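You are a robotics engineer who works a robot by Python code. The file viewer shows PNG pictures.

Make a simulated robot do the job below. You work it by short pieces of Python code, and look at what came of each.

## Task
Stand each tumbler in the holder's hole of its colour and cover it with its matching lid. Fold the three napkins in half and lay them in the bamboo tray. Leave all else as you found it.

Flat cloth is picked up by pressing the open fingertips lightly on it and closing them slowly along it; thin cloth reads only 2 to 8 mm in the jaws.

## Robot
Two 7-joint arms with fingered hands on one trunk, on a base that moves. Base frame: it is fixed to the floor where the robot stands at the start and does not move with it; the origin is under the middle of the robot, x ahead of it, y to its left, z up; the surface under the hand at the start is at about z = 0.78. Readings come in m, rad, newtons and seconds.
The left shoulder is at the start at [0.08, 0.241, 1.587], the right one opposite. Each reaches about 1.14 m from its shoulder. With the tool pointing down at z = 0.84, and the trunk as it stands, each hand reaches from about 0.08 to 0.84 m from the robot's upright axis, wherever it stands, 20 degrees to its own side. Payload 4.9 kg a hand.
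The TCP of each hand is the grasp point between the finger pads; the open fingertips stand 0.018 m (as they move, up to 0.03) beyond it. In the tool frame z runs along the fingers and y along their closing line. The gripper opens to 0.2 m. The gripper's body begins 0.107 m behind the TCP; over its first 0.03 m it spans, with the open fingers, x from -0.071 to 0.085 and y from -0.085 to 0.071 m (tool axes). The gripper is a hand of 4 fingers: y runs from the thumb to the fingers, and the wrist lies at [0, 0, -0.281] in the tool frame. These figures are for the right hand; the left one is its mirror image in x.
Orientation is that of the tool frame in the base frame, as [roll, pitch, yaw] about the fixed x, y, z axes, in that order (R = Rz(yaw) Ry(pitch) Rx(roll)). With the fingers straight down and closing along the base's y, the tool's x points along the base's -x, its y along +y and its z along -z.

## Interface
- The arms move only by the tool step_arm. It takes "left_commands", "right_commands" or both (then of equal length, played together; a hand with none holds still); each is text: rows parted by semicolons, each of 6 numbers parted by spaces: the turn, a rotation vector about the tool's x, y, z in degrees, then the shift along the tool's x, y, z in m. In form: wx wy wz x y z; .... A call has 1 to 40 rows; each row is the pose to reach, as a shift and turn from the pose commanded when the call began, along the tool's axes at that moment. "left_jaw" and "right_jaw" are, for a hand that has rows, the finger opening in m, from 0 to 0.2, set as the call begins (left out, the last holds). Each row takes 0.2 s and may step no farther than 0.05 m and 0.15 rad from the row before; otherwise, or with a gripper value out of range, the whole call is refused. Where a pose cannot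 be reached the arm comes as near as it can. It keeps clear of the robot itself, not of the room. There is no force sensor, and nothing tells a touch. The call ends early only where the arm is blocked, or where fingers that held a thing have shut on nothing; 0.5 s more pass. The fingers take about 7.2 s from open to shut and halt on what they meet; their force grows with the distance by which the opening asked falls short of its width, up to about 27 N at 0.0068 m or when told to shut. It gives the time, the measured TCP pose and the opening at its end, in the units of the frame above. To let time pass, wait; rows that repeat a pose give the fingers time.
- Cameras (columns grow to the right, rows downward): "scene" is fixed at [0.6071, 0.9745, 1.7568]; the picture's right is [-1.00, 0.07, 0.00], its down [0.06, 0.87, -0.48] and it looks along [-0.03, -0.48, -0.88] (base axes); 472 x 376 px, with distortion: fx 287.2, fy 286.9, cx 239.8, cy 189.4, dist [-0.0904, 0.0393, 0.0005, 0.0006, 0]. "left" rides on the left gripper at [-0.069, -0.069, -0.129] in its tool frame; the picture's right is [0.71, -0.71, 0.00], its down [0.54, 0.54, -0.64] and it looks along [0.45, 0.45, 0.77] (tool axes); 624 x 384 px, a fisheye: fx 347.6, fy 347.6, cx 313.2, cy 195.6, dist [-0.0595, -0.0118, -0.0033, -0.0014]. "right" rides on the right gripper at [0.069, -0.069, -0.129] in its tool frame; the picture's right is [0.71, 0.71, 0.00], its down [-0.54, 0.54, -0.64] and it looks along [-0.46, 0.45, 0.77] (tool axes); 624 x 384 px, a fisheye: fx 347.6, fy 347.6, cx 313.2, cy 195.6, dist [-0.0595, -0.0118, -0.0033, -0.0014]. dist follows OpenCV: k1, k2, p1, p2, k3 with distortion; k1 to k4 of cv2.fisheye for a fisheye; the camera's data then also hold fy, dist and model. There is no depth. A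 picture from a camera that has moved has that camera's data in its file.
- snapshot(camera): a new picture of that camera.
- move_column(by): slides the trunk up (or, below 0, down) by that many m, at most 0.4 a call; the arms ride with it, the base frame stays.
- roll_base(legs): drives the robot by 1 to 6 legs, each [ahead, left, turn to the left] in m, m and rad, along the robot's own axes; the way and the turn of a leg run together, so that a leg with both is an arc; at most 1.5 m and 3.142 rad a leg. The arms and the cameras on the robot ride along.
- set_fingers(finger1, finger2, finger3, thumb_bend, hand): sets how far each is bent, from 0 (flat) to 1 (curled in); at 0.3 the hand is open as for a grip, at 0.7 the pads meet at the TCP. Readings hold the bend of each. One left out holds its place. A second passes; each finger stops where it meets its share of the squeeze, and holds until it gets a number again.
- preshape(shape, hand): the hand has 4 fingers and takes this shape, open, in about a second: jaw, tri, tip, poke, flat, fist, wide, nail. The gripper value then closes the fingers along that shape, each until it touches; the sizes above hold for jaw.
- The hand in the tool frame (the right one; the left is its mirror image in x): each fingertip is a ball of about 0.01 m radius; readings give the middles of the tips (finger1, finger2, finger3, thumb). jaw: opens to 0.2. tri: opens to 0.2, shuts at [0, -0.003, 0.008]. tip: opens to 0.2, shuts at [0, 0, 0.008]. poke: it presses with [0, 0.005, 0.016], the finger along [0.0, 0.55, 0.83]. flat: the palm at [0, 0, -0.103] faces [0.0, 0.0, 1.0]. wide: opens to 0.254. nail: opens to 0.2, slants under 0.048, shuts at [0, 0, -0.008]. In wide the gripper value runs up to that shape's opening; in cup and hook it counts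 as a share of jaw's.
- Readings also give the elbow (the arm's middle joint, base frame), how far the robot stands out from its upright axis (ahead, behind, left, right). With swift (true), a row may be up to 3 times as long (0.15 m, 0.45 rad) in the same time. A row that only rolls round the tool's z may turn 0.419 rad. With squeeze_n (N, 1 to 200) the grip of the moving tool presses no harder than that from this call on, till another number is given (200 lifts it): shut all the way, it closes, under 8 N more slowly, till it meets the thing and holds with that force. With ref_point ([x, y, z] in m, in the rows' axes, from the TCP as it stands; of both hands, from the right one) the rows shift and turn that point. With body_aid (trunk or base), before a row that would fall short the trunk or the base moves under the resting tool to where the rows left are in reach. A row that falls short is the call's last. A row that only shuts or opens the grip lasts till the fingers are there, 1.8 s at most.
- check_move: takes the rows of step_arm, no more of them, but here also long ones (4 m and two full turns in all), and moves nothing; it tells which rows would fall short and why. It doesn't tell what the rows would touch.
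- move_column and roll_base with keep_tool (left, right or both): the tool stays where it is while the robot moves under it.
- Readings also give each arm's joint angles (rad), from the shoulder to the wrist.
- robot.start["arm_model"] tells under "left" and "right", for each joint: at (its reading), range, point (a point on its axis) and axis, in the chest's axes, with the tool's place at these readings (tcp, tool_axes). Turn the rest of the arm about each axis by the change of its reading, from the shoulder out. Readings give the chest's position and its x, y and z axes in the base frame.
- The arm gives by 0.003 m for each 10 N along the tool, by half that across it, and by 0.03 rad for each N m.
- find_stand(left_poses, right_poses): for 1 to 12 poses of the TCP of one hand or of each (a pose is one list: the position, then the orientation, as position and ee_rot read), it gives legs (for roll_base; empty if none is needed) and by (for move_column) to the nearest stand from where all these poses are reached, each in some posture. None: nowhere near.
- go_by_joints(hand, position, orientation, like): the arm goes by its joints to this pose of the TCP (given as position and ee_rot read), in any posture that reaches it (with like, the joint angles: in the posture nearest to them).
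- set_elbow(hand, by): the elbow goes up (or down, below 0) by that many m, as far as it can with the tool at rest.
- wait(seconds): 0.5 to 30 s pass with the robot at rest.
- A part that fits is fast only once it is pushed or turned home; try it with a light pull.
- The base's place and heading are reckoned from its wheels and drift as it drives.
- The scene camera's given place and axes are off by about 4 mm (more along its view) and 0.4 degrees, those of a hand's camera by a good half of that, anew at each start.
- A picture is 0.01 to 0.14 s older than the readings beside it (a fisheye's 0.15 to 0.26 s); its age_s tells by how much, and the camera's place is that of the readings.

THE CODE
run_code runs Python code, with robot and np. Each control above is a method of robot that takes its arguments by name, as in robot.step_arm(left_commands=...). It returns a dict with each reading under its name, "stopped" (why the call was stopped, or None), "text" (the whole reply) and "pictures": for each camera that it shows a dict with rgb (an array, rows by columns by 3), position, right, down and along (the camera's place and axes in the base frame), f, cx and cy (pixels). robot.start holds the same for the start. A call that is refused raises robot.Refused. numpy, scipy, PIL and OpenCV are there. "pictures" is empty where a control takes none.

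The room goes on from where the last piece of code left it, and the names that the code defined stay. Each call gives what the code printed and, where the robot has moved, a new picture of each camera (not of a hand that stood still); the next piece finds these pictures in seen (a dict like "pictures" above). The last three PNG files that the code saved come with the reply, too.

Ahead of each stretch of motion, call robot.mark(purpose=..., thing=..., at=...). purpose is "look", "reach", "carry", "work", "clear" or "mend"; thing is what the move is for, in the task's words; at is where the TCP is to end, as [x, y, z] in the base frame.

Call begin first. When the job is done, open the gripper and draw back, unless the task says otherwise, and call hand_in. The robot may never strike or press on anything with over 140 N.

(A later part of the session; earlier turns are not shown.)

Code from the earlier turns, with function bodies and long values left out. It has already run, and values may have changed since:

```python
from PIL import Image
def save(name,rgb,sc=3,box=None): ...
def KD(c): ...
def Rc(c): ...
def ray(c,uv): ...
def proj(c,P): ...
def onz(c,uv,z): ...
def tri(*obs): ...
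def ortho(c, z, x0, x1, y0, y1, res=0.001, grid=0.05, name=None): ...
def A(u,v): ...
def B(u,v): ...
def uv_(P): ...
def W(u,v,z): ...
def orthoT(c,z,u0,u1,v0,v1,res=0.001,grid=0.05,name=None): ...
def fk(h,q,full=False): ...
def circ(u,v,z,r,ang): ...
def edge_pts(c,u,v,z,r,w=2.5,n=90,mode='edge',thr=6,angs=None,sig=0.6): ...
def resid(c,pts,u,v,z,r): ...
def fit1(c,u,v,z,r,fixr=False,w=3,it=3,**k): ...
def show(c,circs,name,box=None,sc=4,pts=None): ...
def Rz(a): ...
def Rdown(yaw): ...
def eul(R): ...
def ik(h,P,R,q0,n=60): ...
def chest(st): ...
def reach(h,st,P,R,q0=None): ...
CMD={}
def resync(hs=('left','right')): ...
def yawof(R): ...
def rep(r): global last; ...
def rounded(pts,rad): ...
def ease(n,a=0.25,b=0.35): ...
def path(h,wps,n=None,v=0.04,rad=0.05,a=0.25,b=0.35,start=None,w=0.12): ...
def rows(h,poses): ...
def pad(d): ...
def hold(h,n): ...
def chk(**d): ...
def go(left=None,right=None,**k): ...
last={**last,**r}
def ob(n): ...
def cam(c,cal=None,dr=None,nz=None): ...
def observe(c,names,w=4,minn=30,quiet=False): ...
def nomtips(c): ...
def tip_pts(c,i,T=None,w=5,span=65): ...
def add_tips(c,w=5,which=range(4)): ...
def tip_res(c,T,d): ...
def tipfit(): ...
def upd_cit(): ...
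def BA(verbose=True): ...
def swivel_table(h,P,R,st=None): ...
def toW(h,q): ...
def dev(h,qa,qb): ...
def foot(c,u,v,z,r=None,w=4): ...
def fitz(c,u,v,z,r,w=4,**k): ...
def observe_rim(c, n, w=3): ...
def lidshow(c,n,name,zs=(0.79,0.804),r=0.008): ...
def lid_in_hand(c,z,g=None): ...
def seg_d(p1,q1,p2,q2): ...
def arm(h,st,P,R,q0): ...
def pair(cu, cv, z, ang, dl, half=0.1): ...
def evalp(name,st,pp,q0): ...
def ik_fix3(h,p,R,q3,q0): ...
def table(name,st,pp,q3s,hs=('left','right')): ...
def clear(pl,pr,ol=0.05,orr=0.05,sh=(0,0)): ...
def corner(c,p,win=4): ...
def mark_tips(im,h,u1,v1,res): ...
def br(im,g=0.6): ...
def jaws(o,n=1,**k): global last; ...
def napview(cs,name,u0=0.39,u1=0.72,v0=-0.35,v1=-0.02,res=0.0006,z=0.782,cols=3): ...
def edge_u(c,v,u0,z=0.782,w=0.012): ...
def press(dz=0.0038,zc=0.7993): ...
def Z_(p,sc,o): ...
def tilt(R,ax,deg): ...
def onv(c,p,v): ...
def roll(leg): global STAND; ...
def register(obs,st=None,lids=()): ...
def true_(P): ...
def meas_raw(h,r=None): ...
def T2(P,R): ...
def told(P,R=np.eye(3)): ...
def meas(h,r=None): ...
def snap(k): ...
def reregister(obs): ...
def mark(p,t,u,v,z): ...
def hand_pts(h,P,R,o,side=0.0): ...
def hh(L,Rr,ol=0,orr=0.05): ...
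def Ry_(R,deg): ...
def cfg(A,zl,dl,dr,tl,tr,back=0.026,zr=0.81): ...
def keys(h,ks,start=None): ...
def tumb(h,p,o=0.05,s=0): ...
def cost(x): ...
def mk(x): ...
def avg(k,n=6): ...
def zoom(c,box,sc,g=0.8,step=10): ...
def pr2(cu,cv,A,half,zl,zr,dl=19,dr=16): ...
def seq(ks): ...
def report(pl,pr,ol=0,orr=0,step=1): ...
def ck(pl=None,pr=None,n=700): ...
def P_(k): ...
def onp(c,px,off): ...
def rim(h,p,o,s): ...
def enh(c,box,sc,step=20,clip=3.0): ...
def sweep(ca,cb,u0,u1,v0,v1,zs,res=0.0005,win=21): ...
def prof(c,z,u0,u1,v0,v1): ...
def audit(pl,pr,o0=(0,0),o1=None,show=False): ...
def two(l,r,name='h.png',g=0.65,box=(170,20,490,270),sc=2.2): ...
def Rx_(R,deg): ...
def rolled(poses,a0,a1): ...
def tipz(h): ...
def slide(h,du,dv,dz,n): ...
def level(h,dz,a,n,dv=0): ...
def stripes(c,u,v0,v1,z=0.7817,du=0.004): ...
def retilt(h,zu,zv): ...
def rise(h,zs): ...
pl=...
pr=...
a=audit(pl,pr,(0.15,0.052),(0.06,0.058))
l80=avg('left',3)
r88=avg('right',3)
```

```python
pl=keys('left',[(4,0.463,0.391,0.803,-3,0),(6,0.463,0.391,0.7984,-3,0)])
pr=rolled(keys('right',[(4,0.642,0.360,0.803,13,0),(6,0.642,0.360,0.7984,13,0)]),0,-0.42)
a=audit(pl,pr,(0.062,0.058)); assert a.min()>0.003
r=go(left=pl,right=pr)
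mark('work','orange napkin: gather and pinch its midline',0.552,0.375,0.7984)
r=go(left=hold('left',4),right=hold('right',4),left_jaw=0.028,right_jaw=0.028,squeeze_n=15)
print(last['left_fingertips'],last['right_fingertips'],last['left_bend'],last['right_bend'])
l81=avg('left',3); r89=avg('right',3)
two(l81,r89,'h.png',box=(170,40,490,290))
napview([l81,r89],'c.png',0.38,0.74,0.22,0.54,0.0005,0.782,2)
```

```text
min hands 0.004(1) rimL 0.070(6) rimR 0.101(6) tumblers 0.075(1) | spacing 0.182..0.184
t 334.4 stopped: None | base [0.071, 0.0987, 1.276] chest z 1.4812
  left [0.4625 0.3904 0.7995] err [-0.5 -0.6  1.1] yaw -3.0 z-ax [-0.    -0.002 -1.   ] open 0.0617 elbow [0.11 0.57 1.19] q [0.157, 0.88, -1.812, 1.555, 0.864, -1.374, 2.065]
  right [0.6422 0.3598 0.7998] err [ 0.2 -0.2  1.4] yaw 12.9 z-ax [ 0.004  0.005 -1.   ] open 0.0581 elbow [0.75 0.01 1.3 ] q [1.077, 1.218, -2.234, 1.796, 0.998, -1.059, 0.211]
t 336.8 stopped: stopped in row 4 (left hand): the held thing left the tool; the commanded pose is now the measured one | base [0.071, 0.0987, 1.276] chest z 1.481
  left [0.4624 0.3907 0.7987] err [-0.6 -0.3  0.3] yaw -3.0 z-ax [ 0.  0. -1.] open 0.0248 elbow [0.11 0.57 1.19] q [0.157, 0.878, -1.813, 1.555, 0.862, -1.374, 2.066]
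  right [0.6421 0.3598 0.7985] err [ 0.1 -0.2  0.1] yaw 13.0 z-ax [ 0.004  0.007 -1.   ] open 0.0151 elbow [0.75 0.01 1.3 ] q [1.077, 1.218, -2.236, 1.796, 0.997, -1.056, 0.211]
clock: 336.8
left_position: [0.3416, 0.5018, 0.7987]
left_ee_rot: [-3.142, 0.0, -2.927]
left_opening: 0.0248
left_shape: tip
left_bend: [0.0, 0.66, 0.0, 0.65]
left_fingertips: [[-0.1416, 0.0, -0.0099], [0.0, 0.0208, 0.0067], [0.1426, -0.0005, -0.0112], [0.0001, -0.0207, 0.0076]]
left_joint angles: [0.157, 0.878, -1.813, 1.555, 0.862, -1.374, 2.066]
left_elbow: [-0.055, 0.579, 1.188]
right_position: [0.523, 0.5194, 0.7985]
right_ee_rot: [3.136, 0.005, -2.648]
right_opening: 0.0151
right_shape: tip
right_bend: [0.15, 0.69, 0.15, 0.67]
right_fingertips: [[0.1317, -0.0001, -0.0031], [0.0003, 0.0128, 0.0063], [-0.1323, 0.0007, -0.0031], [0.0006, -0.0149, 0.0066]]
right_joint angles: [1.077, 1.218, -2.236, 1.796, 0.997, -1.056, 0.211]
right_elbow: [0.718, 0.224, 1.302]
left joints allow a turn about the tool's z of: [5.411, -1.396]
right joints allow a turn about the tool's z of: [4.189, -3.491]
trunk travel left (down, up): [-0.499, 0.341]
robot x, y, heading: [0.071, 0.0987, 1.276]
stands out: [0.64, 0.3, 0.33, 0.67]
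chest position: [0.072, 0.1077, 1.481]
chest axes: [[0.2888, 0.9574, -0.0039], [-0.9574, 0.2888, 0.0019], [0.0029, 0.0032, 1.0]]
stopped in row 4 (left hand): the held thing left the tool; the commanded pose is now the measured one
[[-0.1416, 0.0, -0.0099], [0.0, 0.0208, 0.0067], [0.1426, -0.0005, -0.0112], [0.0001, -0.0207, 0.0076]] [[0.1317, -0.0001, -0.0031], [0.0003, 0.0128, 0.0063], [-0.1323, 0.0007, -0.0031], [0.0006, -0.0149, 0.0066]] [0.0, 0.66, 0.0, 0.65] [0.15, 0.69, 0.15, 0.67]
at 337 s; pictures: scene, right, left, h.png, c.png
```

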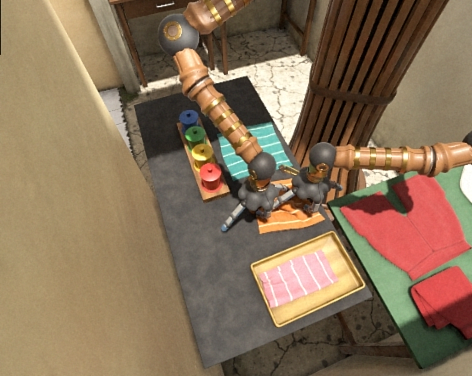

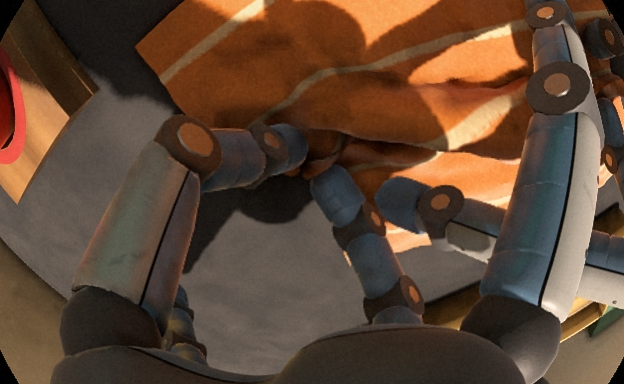

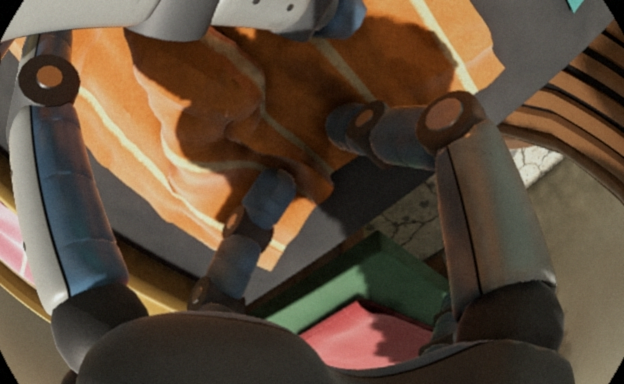

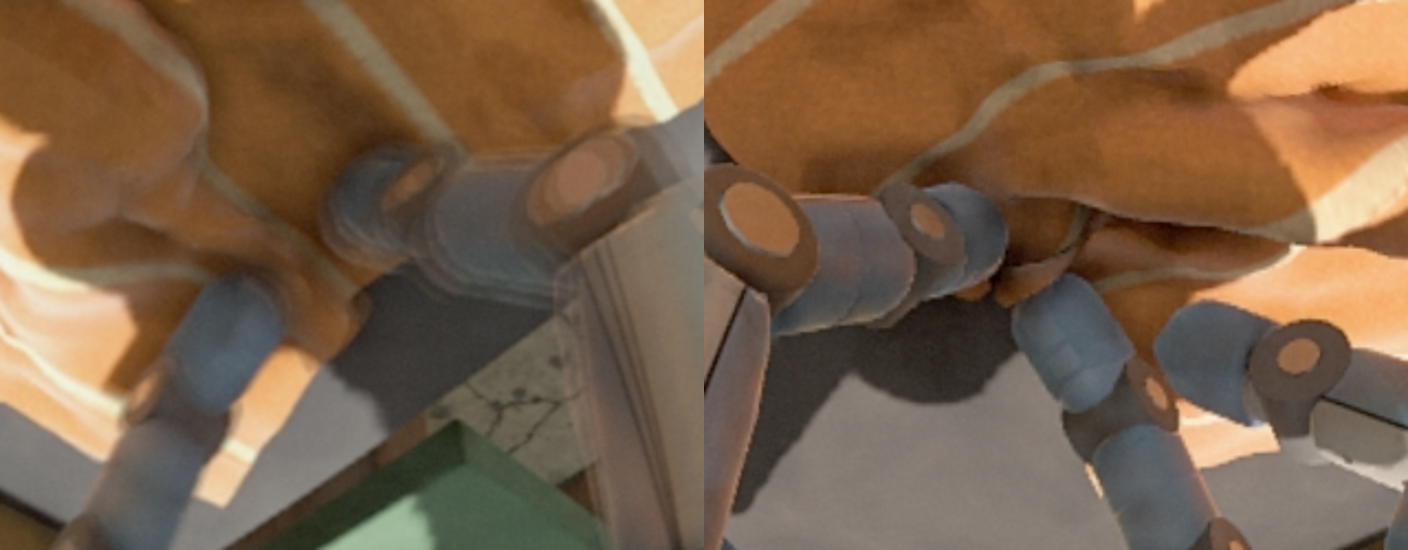

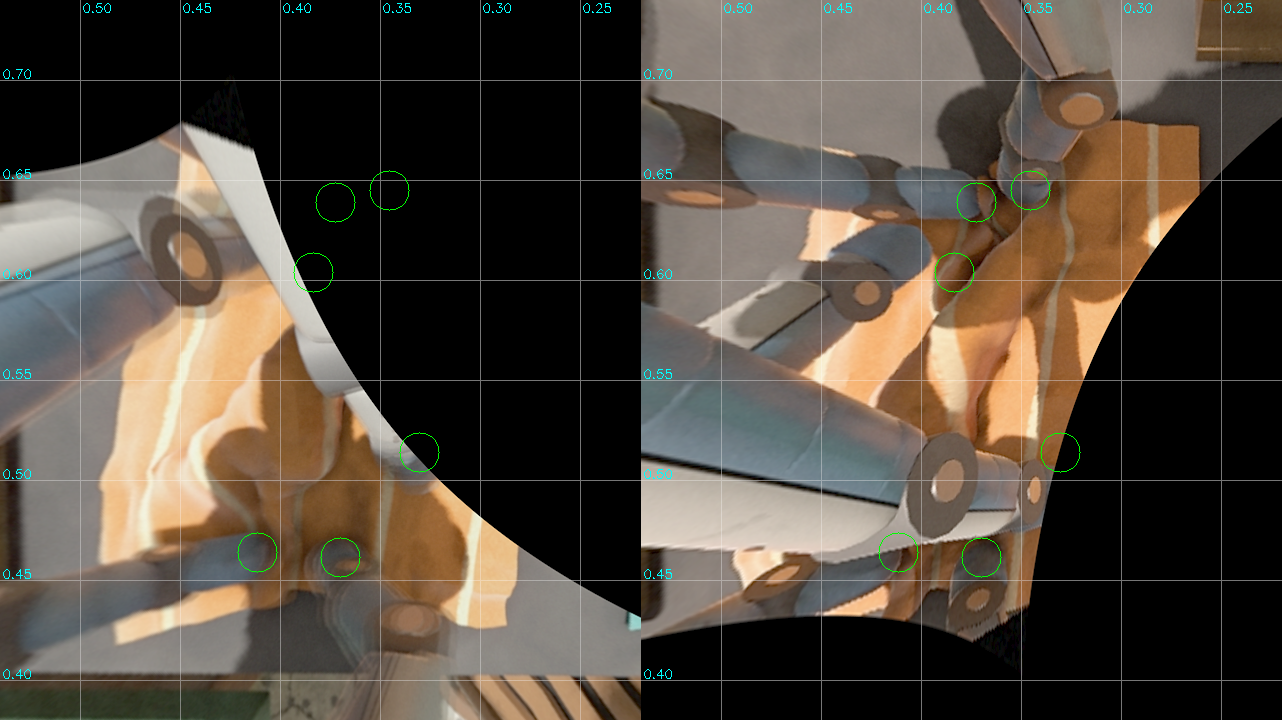

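```python
for h in('left','right'): CMD[h]=meas(h)
pl=keys('left',[(2,0.4625,0.390,0.8025,-3,0),(7,0.4635,0.381,0.8025,-3,0)]); pr=hold('right',7)
a=audit(pl,pr,(0.025,0.015),(0.064,0)); assert a.min()>0.002
r=go(left=pl[:2],right=pr[:2],right_jaw=0,squeeze_n=6)
r=go(left=pl[2:],right=pr[2:],left_jaw=0.064)
print(last['left_fingertips'],last['right_fingertips'],last['left_bend'],last['right_bend'])
l82=avg('left',3); r90=avg('right',3)
two(l82,r90,'h.png',box=(170,40,490,290))
napview([l82,r90],'c.png',0.38,0.74,0.22,0.54,0.0005,0.782,2)
```

```text
min hands 0.004(1) rimL 0.077(1) rimR 0.113(1) tumblers 0.088(1) | spacing 0.180..0.182
t 338.1 stopped: None | base [0.071, 0.0987, 1.276] chest z 1.4809
  left [0.4625 0.3906 0.8026] err [0.  0.6 0.1] yaw -3.0 z-ax [ 0.  0. -1.] open 0.029 elbow [0.11 0.57 1.19] q [0.161, 0.881, -1.81, 1.564, 0.864, -1.381, 2.068]
  right [0.6421 0.3598 0.7981] err [ 0.   0.  -0.4] yaw 13.0 z-ax [ 0.004  0.007 -1.   ] open 0.0134 elbow [0.75 0.01 1.3 ] q [1.077, 1.216, -2.236, 1.796, 0.995, -1.056, 0.211]
t 339.4 stopped: None | base [0.071, 0.0987, 1.276] chest z 1.4809
  left [0.464  0.3808 0.8027] err [ 0.5 -0.2  0.2] yaw -3.0 z-ax [ 0.  0. -1.] open 0.0642 elbow [0.12 0.57 1.19] q [0.145, 0.873, -1.805, 1.567, 0.857, -1.388, 2.082]
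  right [0.6422 0.3598 0.7982] err [ 0.1 -0.  -0.3] yaw 13.0 z-ax [ 0.004  0.007 -1.   ] open 0.0132 elbow [0.75 0.01 1.3 ] q [1.077, 1.216, -2.236, 1.796, 0.997, -1.056, 0.211]
[[-0.146, 0.0001, -0.0127], [0.0003, 0.0419, 0.0081], [0.1457, 0.0, -0.0126], [-0.0002, -0.0416, 0.0078]] [[0.1151, -0.0001, 0.0059], [0.0002, 0.0081, 0.0044], [-0.1153, 0.0001, 0.0053], [-0.0008, -0.0124, 0.0055]] [0.0, 0.57, 0.0, 0.57] [0.26, 0.72, 0.26, 0.67]
at 339 s; pictures: scene, left, h.png, c.png
```

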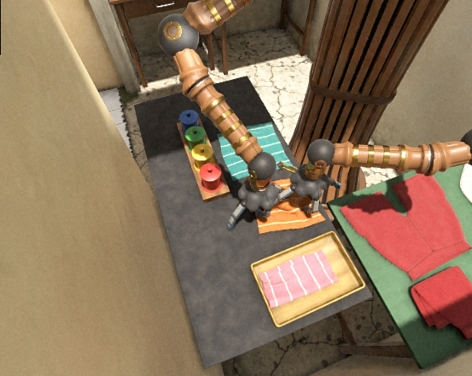

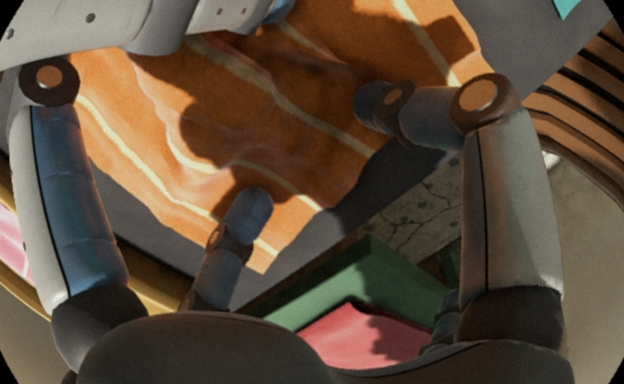

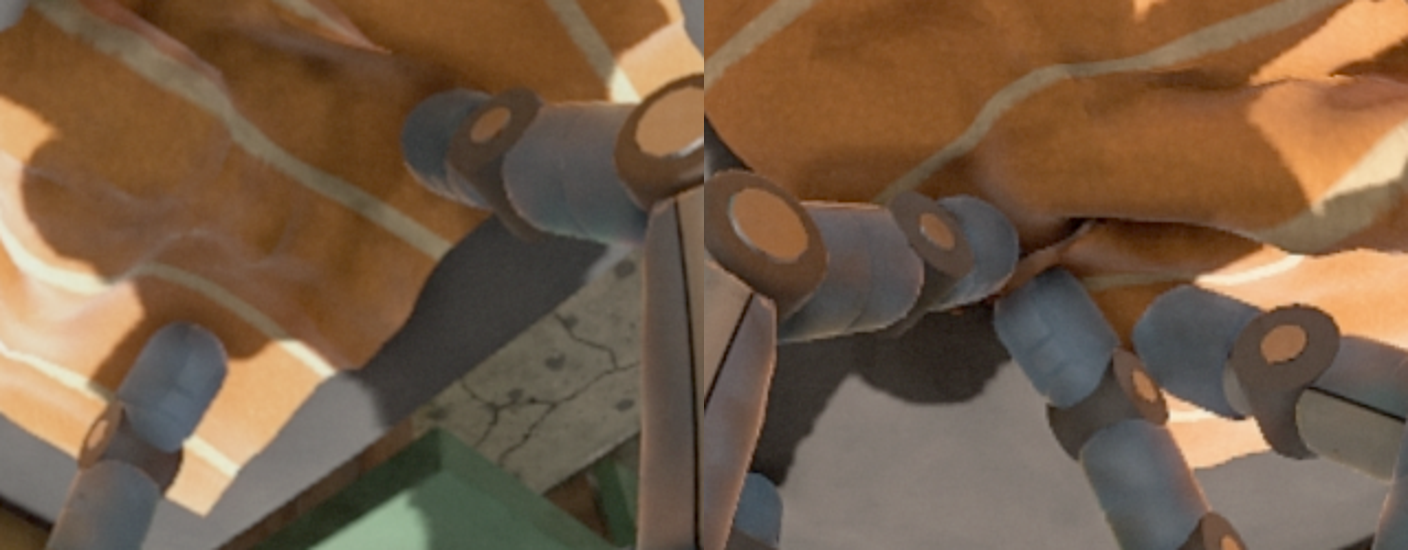

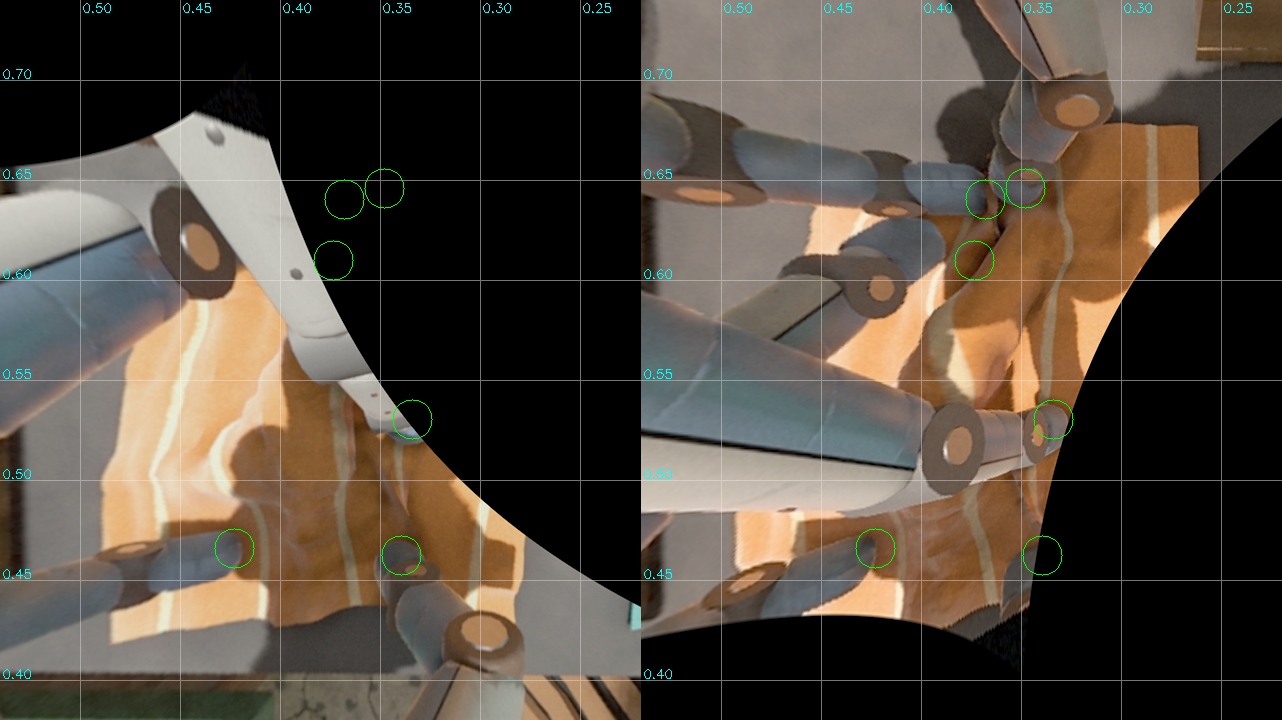

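```python
l82=avg('left',6); s38=avg('scene',6)
Image.fromarray(enh(l82,(200,0,520,240),4)).save('a.png')
Image.fromarray(enh(s38,(235,160,345,245),11)).save('b.png')
```

```text
at 339 s; pictures: a.png, b.png
```

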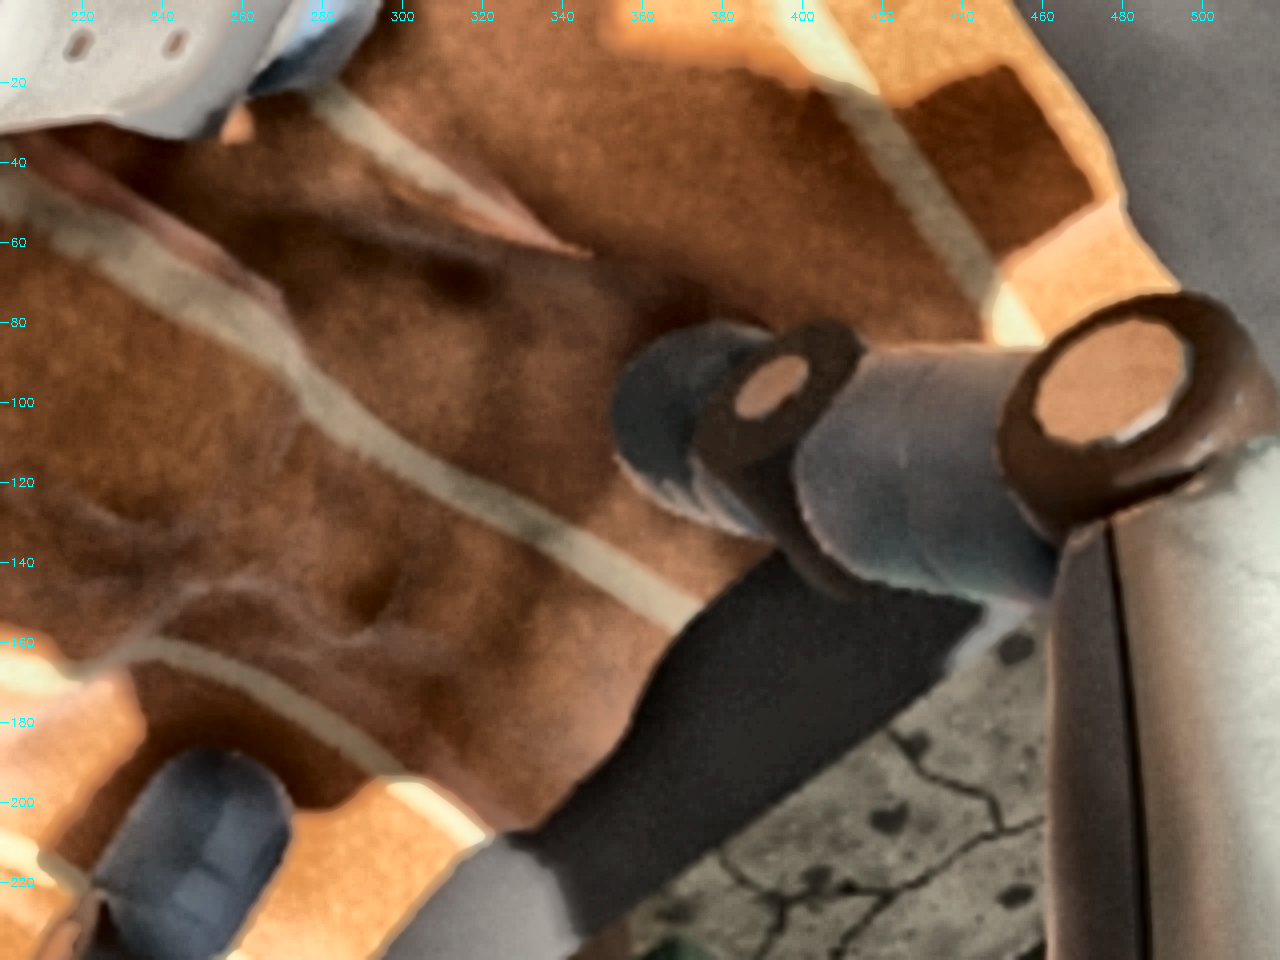

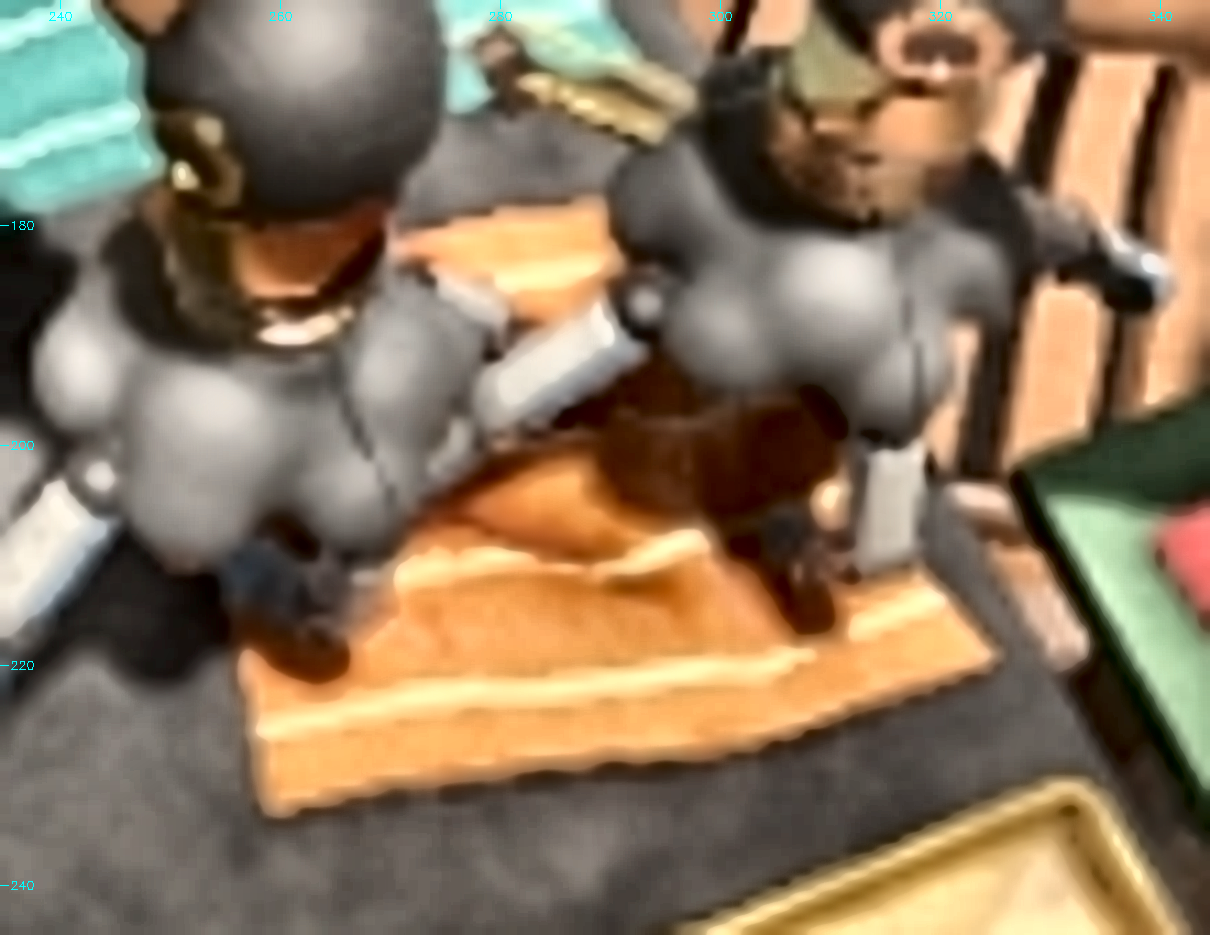

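```python
mark('mend','orange napkin: take its near end anew',0.465,0.381,0.7988)
pl=keys('left',[(3,0.4635,0.382,0.815,-3,0)])
a=audit(pl,None,(0.064,0)); assert a.min()>0.001
r=go(left=pl)
l83=avg('left',4); r91=avg('right',3)
Image.fromarray(enh(l83,(200,0,520,240),4)).save('a.png')
napview([l83,r91],'c.png',0.38,0.74,0.22,0.54,0.0005,0.782,2)
```

```text
min hands 0.007(3) rimL 0.082(1) rimR 0.114(1) tumblers 0.088(1) | spacing 0.180..0.181
t 340.3 stopped: None | base [0.071, 0.0987, 1.276] chest z 1.4809
  left [0.4637 0.3817 0.8156] err [ 0.2 -0.3  0.6] yaw -3.0 z-ax [-0.    -0.002 -1.   ] open 0.0643 elbow [0.12 0.57 1.19] q [0.155, 0.881, -1.794, 1.595, 0.862, -1.41, 2.087]
  right [0.6422 0.3598 0.7982] err [ 0.1 -0.  -0.3] yaw 13.0 z-ax [ 0.004  0.007 -1.   ] open 0.0132 elbow [0.75 0.01 1.3 ] q [1.077, 1.216, -2.236, 1.796, 0.997, -1.056, 0.211]
at 340 s; pictures: scene, left, a.png, c.png
```

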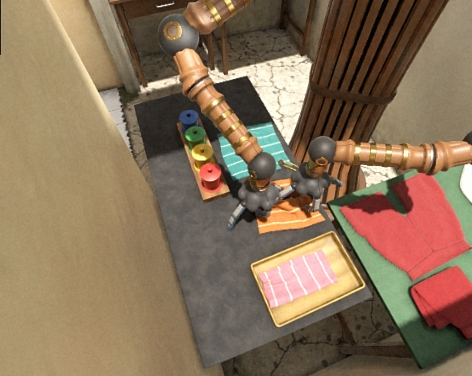

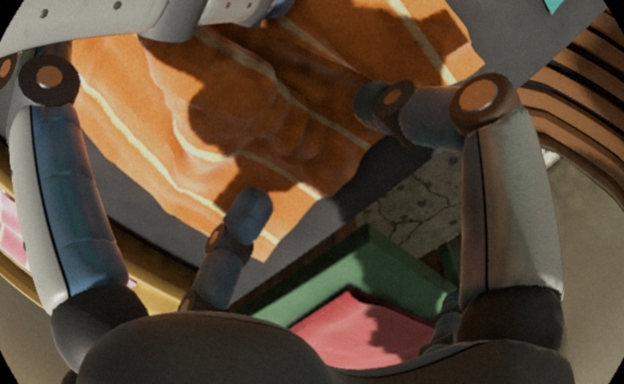

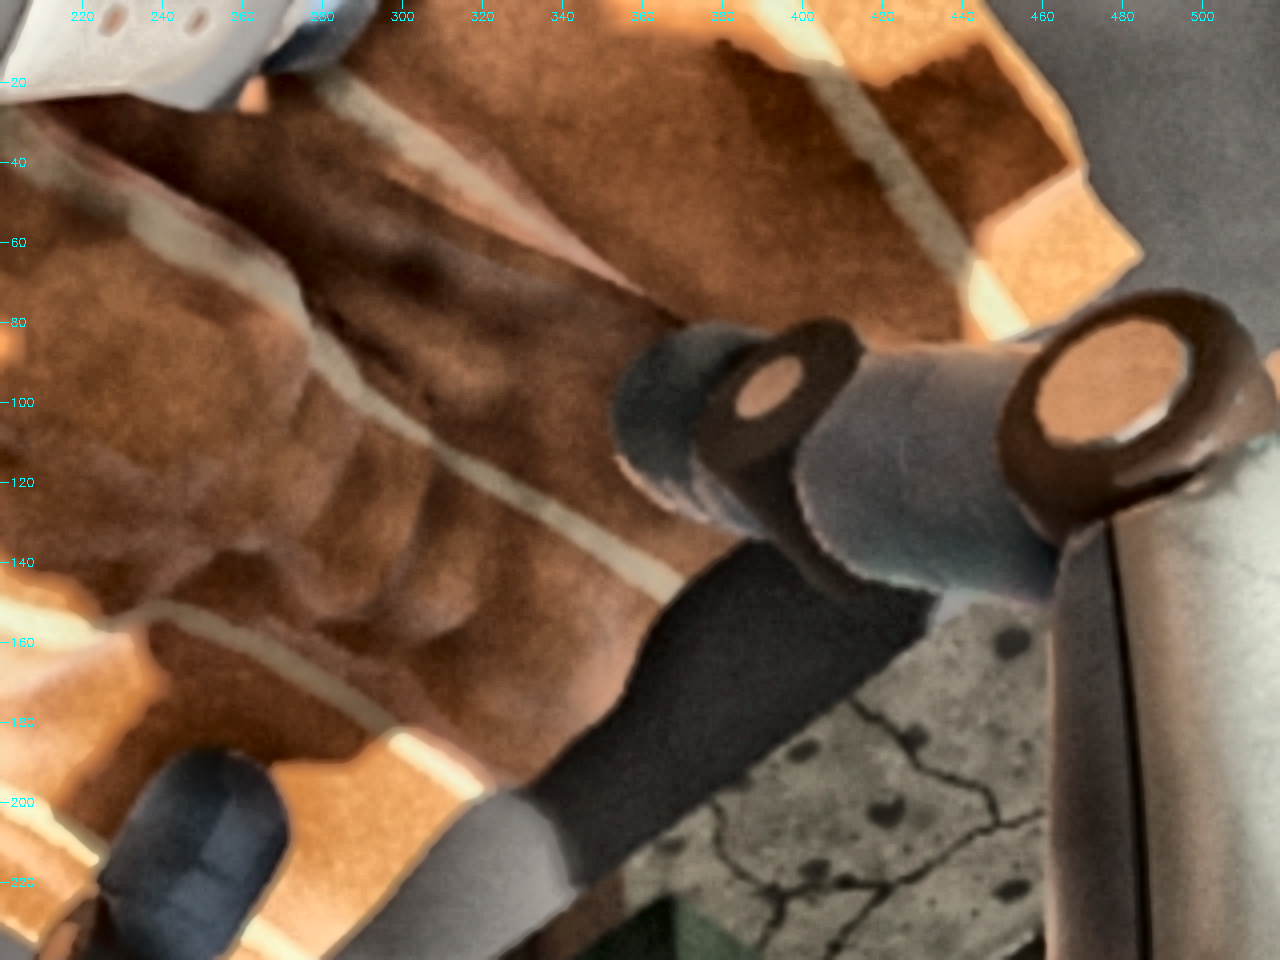

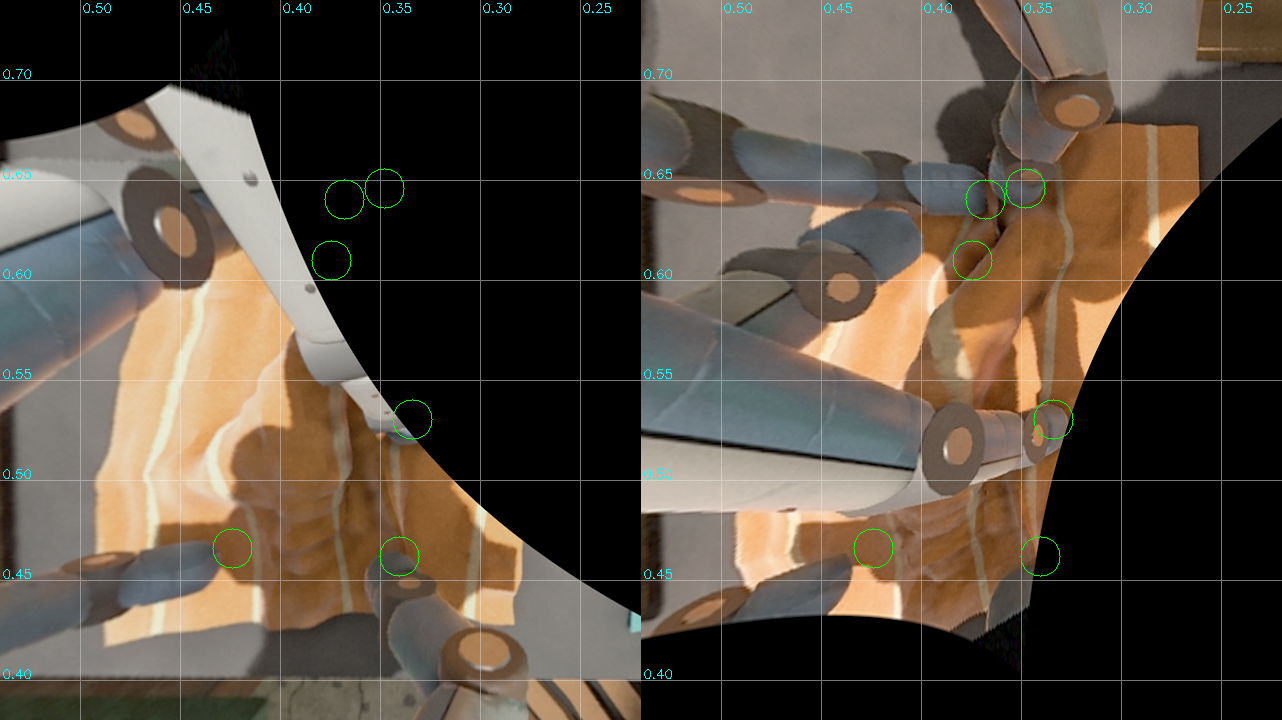

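```python
for yl in(-3,-8,-12):
  for yr in(13,6,0):
    pl=keys('left',[(3,0.462,0.402,0.803,yl,0),(4,0.462,0.402,0.7988,yl,0),(8,0.468,0.438,0.7988,yl,0),(10,0.468,0.436,0.812,yl,0),(15,0.466,0.403,0.806,-3,0)])
    pr=rolled(keys('right',[(3,0.644,0.360,0.7992,yr,0),(8,0.650,0.362,0.7992,yr,0)]),-0.42,0)
    print(yl,yr,end=' '); audit(pl,pr,(0.064,0),(0.064,0))
```

```text
-3 13 min hands 0.004(2) rimL 0.032(8) rimR 0.111(8) tumblers 0.084(8) | spacing 0.182..0.197
-3 6 min hands 0.007(2) rimL 0.032(8) rimR 0.110(8) tumblers 0.089(8) | spacing 0.182..0.197
-3 0 min hands 0.008(1) rimL 0.032(8) rimR 0.110(8) tumblers 0.090(1) | spacing 0.182..0.197
-8 13 min hands 0.005(12) rimL 0.033(8) rimR 0.111(8) tumblers 0.084(8) | spacing 0.182..0.197
-8 6 min hands 0.007(1) rimL 0.033(8) rimR 0.110(8) tumblers 0.089(8) | spacing 0.182..0.197
-8 0 min hands 0.000(4) rimL 0.033(8) rimR 0.110(8) tumblers 0.090(1) | spacing 0.182..0.197
-12 13 min hands 0.006(11) rimL 0.033(8) rimR 0.111(8) tumblers 0.084(8) | spacing 0.182..0.197
-12 6 min hands 0.002(4) rimL 0.033(8) rimR 0.110(8) tumblers 0.089(8) | spacing 0.182..0.197
-12 0 min hands -0.007(4) rimL 0.033(8) rimR 0.110(8) tumblers 0.090(1) | spacing 0.182..0.197
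at 340 s; pictures: none, as the robot has not moved
```

```python
pl=keys('left',[(3,0.462,0.402,0.803,-3,0),(4,0.462,0.402,0.7990,-3,0),(8,0.469,0.437,0.7990,-3,0),(10,0.469,0.436,0.812,-3,0),(16,0.467,0.403,0.806,-2,0)])
pr=rolled(keys('right',[(3,0.644,0.360,0.7990,6,0),(8,0.648,0.361,0.7990,6,0),(16,0.648,0.361,0.7990,6,0)]),-0.42,0)
a=audit(pl,pr,(0.064,0),(0.064,0)); assert a.min()>0.003; ck(pl,pr)
r=go(left=pl[:10],right=pr[:10])
r=go(left=pl[10:],right=pr[10:],left_jaw=0.098)
l84=avg('left',4); r92=avg('right',3)
Image.fromarray(enh(l84,(160,0,520,270),3)).save('a.png')
napview([l84,r92],'c.png',0.38,0.74,0.22,0.54,0.0005,0.782,2)
```

```text
min hands 0.007(2) rimL 0.033(8) rimR 0.111(15) tumblers 0.089(1) | spacing 0.182..0.195
check: every row is in reach
t 342.8 stopped: None | base [0.071, 0.0987, 1.276] chest z 1.4806
  left [0.4692 0.436  0.8121] err [ 0.2 -0.   0.1] yaw -3.0 z-ax [-0.    -0.002 -1.   ] open 0.0647 elbow [0.11 0.59 1.2 ] q [0.195, 0.915, -1.789, 1.532, 0.906, -1.372, 1.99]
  right [0.6481 0.3609 0.7991] err [ 0.1 -0.1  0.1] yaw 6.1 z-ax [-0.001  0.006 -1.   ] open 0.0131 elbow [0.75 0.   1.3 ] q [1.096, 1.199, -2.211, 1.784, 1.0, -1.079, 0.291]
t 344.3 stopped: None | base [0.071, 0.0987, 1.276] chest z 1.4808
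  left [0.4672 0.4034 0.8058] err [ 0.2  0.4 -0.2] yaw -2.0 z-ax [-0.003  0.001 -1.   ] open 0.0981 elbow [0.11 0.57 1.19] q [0.162, 0.89, -1.796, 1.548, 0.88, -1.382, 2.059]
  right [0.648  0.3609 0.7991] err [-0.  -0.1  0.1] yaw 6.1 z-ax [-0.001  0.006 -1.   ] open 0.0131 elbow [0.75 0.   1.3 ] q [1.096, 1.199, -2.211, 1.784, 1.0, -1.079, 0.291]
at 344 s; pictures: scene, right, left, a.png, c.png
```

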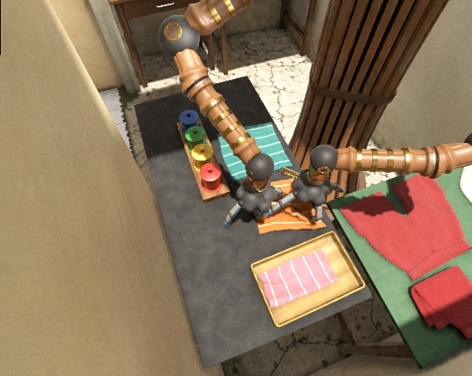

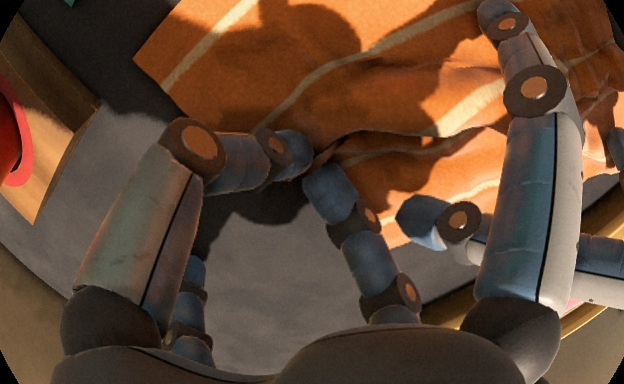

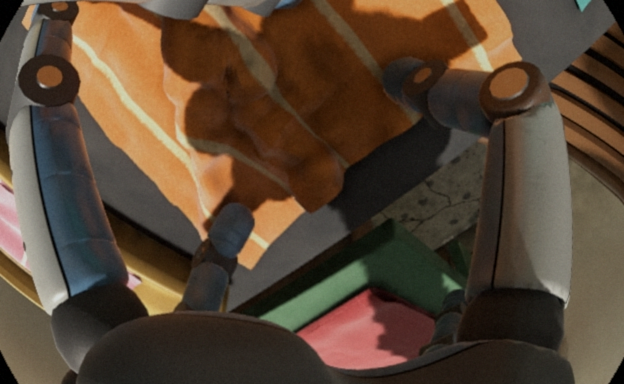

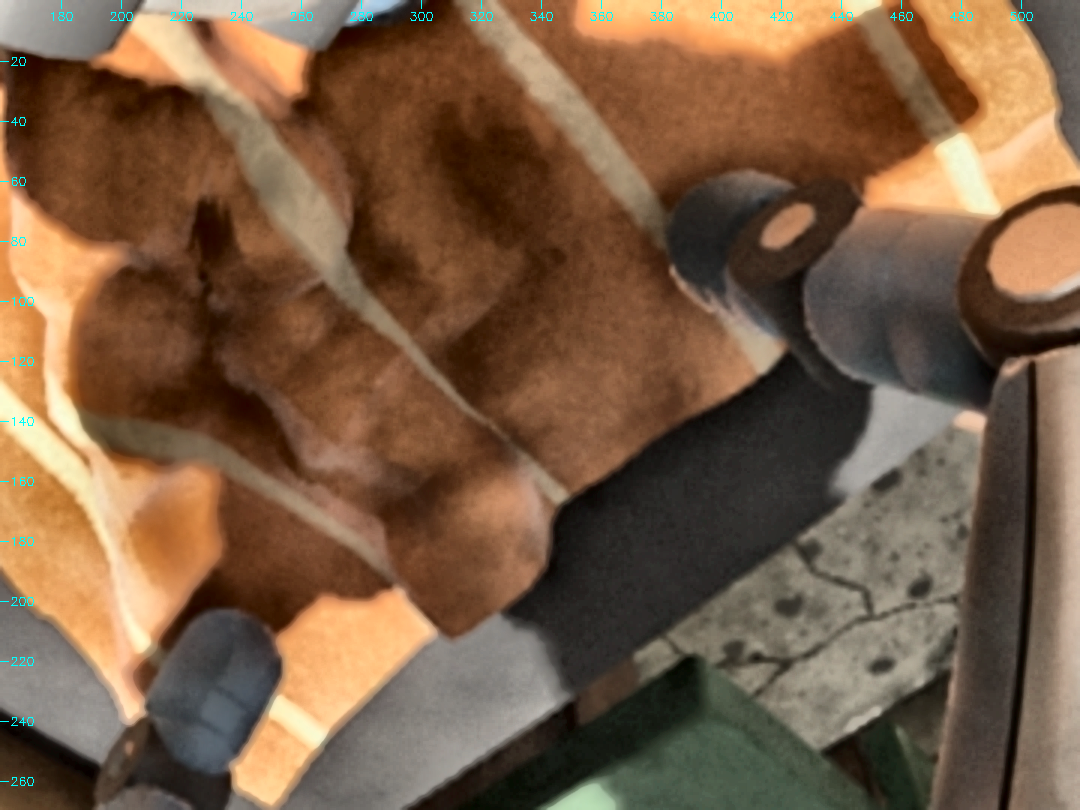

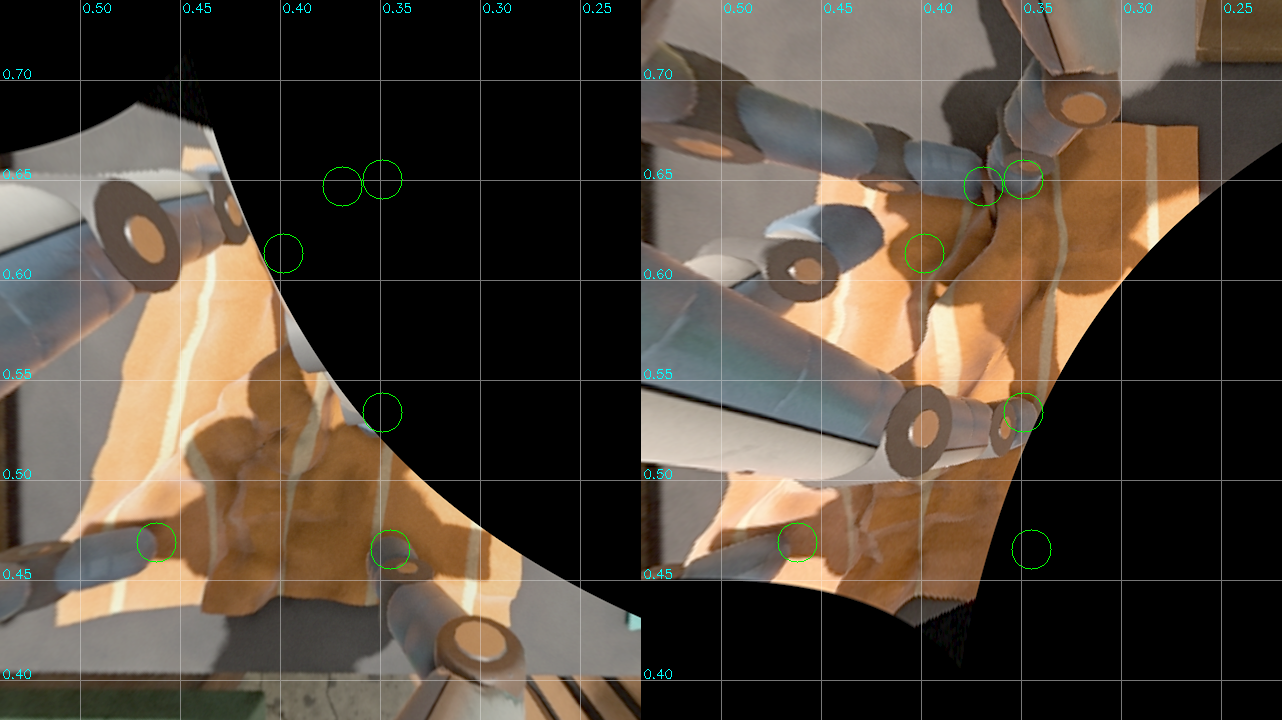

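```python
pl=keys('left',[(3,0.468,0.396,0.8035,-2,0),(4,0.468,0.396,0.8030,-2,0)])
pl2=keys('left',[(2,0.468,0.396,0.7990,-2,0)],start=pl[-1])
P,R=pl2[-1]; pl3=[(P+W(-0.0008,-0.024,0)*(i+1)/8,R) for i in range(8)]
a=audit(pl+pl2+pl3,None,(0.08,0),(0.08,0)); a2=audit(pl3,None,(0.078,0),(0.03,0)); assert min(a.min(),a2.min())>0.003
r=go(left=pl+pl2,left_jaw=0.078,squeeze_n=8)
mark('work','orange napkin: gather and pinch its midline',0.467,0.372,0.799)
r=go(left=pl3,left_jaw=0.030)
print(last['left_fingertips'],last['left_bend'])
l85=avg('left',4); r93=avg('right',3)
Image.fromarray(enh(l85,(160,0,520,270),3)).save('a.png')
napview([l85,r93],'c.png',0.38,0.74,0.22,0.54,0.0005,0.782,2)
```

```text
min hands -0.011(14) rimL 0.063(1) rimR 0.111(1) tumblers 0.090(1) | spacing 0.181..0.185
min hands -0.011(8) rimL 0.068(1) rimR 0.111(1) tumblers 0.090(1) | spacing 0.181..0.183
Traceback (most recent call last):
  File "code181", line 4, in <module>
    a=audit(pl+pl2+pl3,None,(0.08,0),(0.08,0)); a2=audit(pl3,None,(0.078,0),(0.03,0)); assert min(a.min(),a2.min())>0.003
                                                                                              ^^^^^^^^^^^^^^^^^^^^^^^^^^^
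AssertionError
at 344 s; pictures: none, as the robot has not moved
```

```python
def plan(yl,yr,ur=0.648,ul=0.468):
    pl=keys('left',[(3,ul,0.396,0.8035,yl,0),(4,ul,0.396,0.8030,yl,0)])
    pl+=keys('left',[(2,ul,0.396,0.7990,yl,0)],start=pl[-1])
    P,R=pl[-1]; pl3=[(P+W(0.024*np.sin(np.radians(yl)),-0.024,0)*(i+1)/8,R) for i in range(8)]
    pr=rolled(keys('right',[(6,ur,0.361,0.7990,6+(yr-6)*0.4,0),(14,ur,0.361,0.7990,yr,0)]),0,0)
    return pl,pl3,pr
for yl in(0,2,4,6):
    for yr in(10,14,18):
        pl,pl3,pr=plan(yl,yr,0.650); print(yl,yr,end=' '); audit(pl+pl3,pr,(0.08,0),(0.08,0))
```

```text
0 10 min hands -0.002(14) rimL 0.063(1) rimR 0.111(1) tumblers 0.085(14) | spacing 0.182..0.185
0 14 min hands 0.003(14) rimL 0.063(1) rimR 0.111(1) tumblers 0.083(14) | spacing 0.182..0.185
0 18 min hands 0.005(10) rimL 0.063(1) rimR 0.111(1) tumblers 0.081(14) | spacing 0.182..0.185
2 10 min hands 0.001(14) rimL 0.063(1) rimR 0.111(1) tumblers 0.085(14) | spacing 0.181..0.185
2 14 min hands 0.006(11) rimL 0.063(1) rimR 0.111(1) tumblers 0.083(14) | spacing 0.181..0.185
2 18 min hands 0.004(11) rimL 0.063(1) rimR 0.111(1) tumblers 0.081(14) | spacing 0.181..0.185
4 10 min hands 0.004(14) rimL 0.063(1) rimR 0.111(1) tumblers 0.085(14) | spacing 0.181..0.185
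4 14 min hands 0.005(13) rimL 0.063(1) rimR 0.111(1) tumblers 0.083(14) | spacing 0.181..0.185
4 18 min hands 0.003(13) rimL 0.063(1) rimR 0.111(1) tumblers 0.081(14) | spacing 0.181..0.185
6 10 min hands 0.005(6) rimL 0.063(1) rimR 0.111(1) tumblers 0.085(14) | spacing 0.180..0.185
6 14 min hands 0.004(14) rimL 0.063(1) rimR 0.111(1) tumblers 0.083(14) | spacing 0.180..0.185
6 18 min hands 0.002(14) rimL 0.063(1) rimR 0.111(1) tumblers 0.081(14) | spacing 0.180..0.185
at 344 s; pictures: none, as the robot has not moved
```

```python
pl,pl3,pr=plan(3,13,0.650)
a=audit(pl+pl3,pr,(0.08,0),(0.08,0)); assert a.min()>0.003
r=go(left=pl,right=pr[:6],left_jaw=0.078,squeeze_n=6)
mark('work','orange napkin: gather and pinch its midline',0.469,0.372,0.799)
r=go(left=pl3,right=pr[6:],left_jaw=0.030)
print(last['left_fingertips'],last['left_bend'])
l85=avg('left',4); r93=avg('right',3)
Image.fromarray(enh(l85,(160,0,520,270),3)).save('a.png')
napview([l85,r93],'c.png',0.38,0.74,0.22,0.54,0.0005,0.782,2)
```

```text
min hands 0.006(12) rimL 0.063(1) rimR 0.111(1) tumblers 0.083(14) | spacing 0.181..0.185
t 346.0 stopped: None | base [0.071, 0.0987, 1.276] chest z 1.4808
  left [0.4678 0.3959 0.7996] err [-0.2 -0.1  0.6] yaw 3.0 z-ax [ 0.003  0.002 -1.   ] open 0.0764 elbow [0.11 0.57 1.18] q [0.157, 0.86, -1.782, 1.541, 0.845, -1.389, 2.143]
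  right [0.6498 0.361  0.7989] err [-0.2  0.  -0.1] yaw 8.7 z-ax [-0.  0. -1.] open 0.0131 elbow [0.75 0.   1.3 ] q [1.087, 1.206, -2.215, 1.778, 1.011, -1.073, 0.248]
t 348.1 stopped: None | base [0.071, 0.0987, 1.276] chest z 1.4817
  left [0.4697 0.3718 0.7991] err [ 0.5 -0.2  0.1] yaw 2.9 z-ax [ 0.002 -0.    -1.   ] open 0.0313 elbow [0.12 0.56 1.18] q [0.122, 0.85, -1.78, 1.546, 0.838, -1.395, 2.18]
  right [0.6502 0.3604 0.7987] err [ 0.2 -0.6 -0.3] yaw 13.0 z-ax [-0.004 -0.002 -1.   ] open 0.0131 elbow [0.75 0.01 1.3 ] q [1.077, 1.216, -2.225, 1.773, 1.023, -1.059, 0.178]
[[-0.1264, 0.0003, 0.0027], [0.0, 0.0181, 0.0056], [0.1225, -0.0004, 0.0027], [-0.0003, -0.0202, 0.0049]] [0.18, 0.68, 0.21, 0.64]
at 348 s; pictures: scene, right, left, a.png, c.png
```

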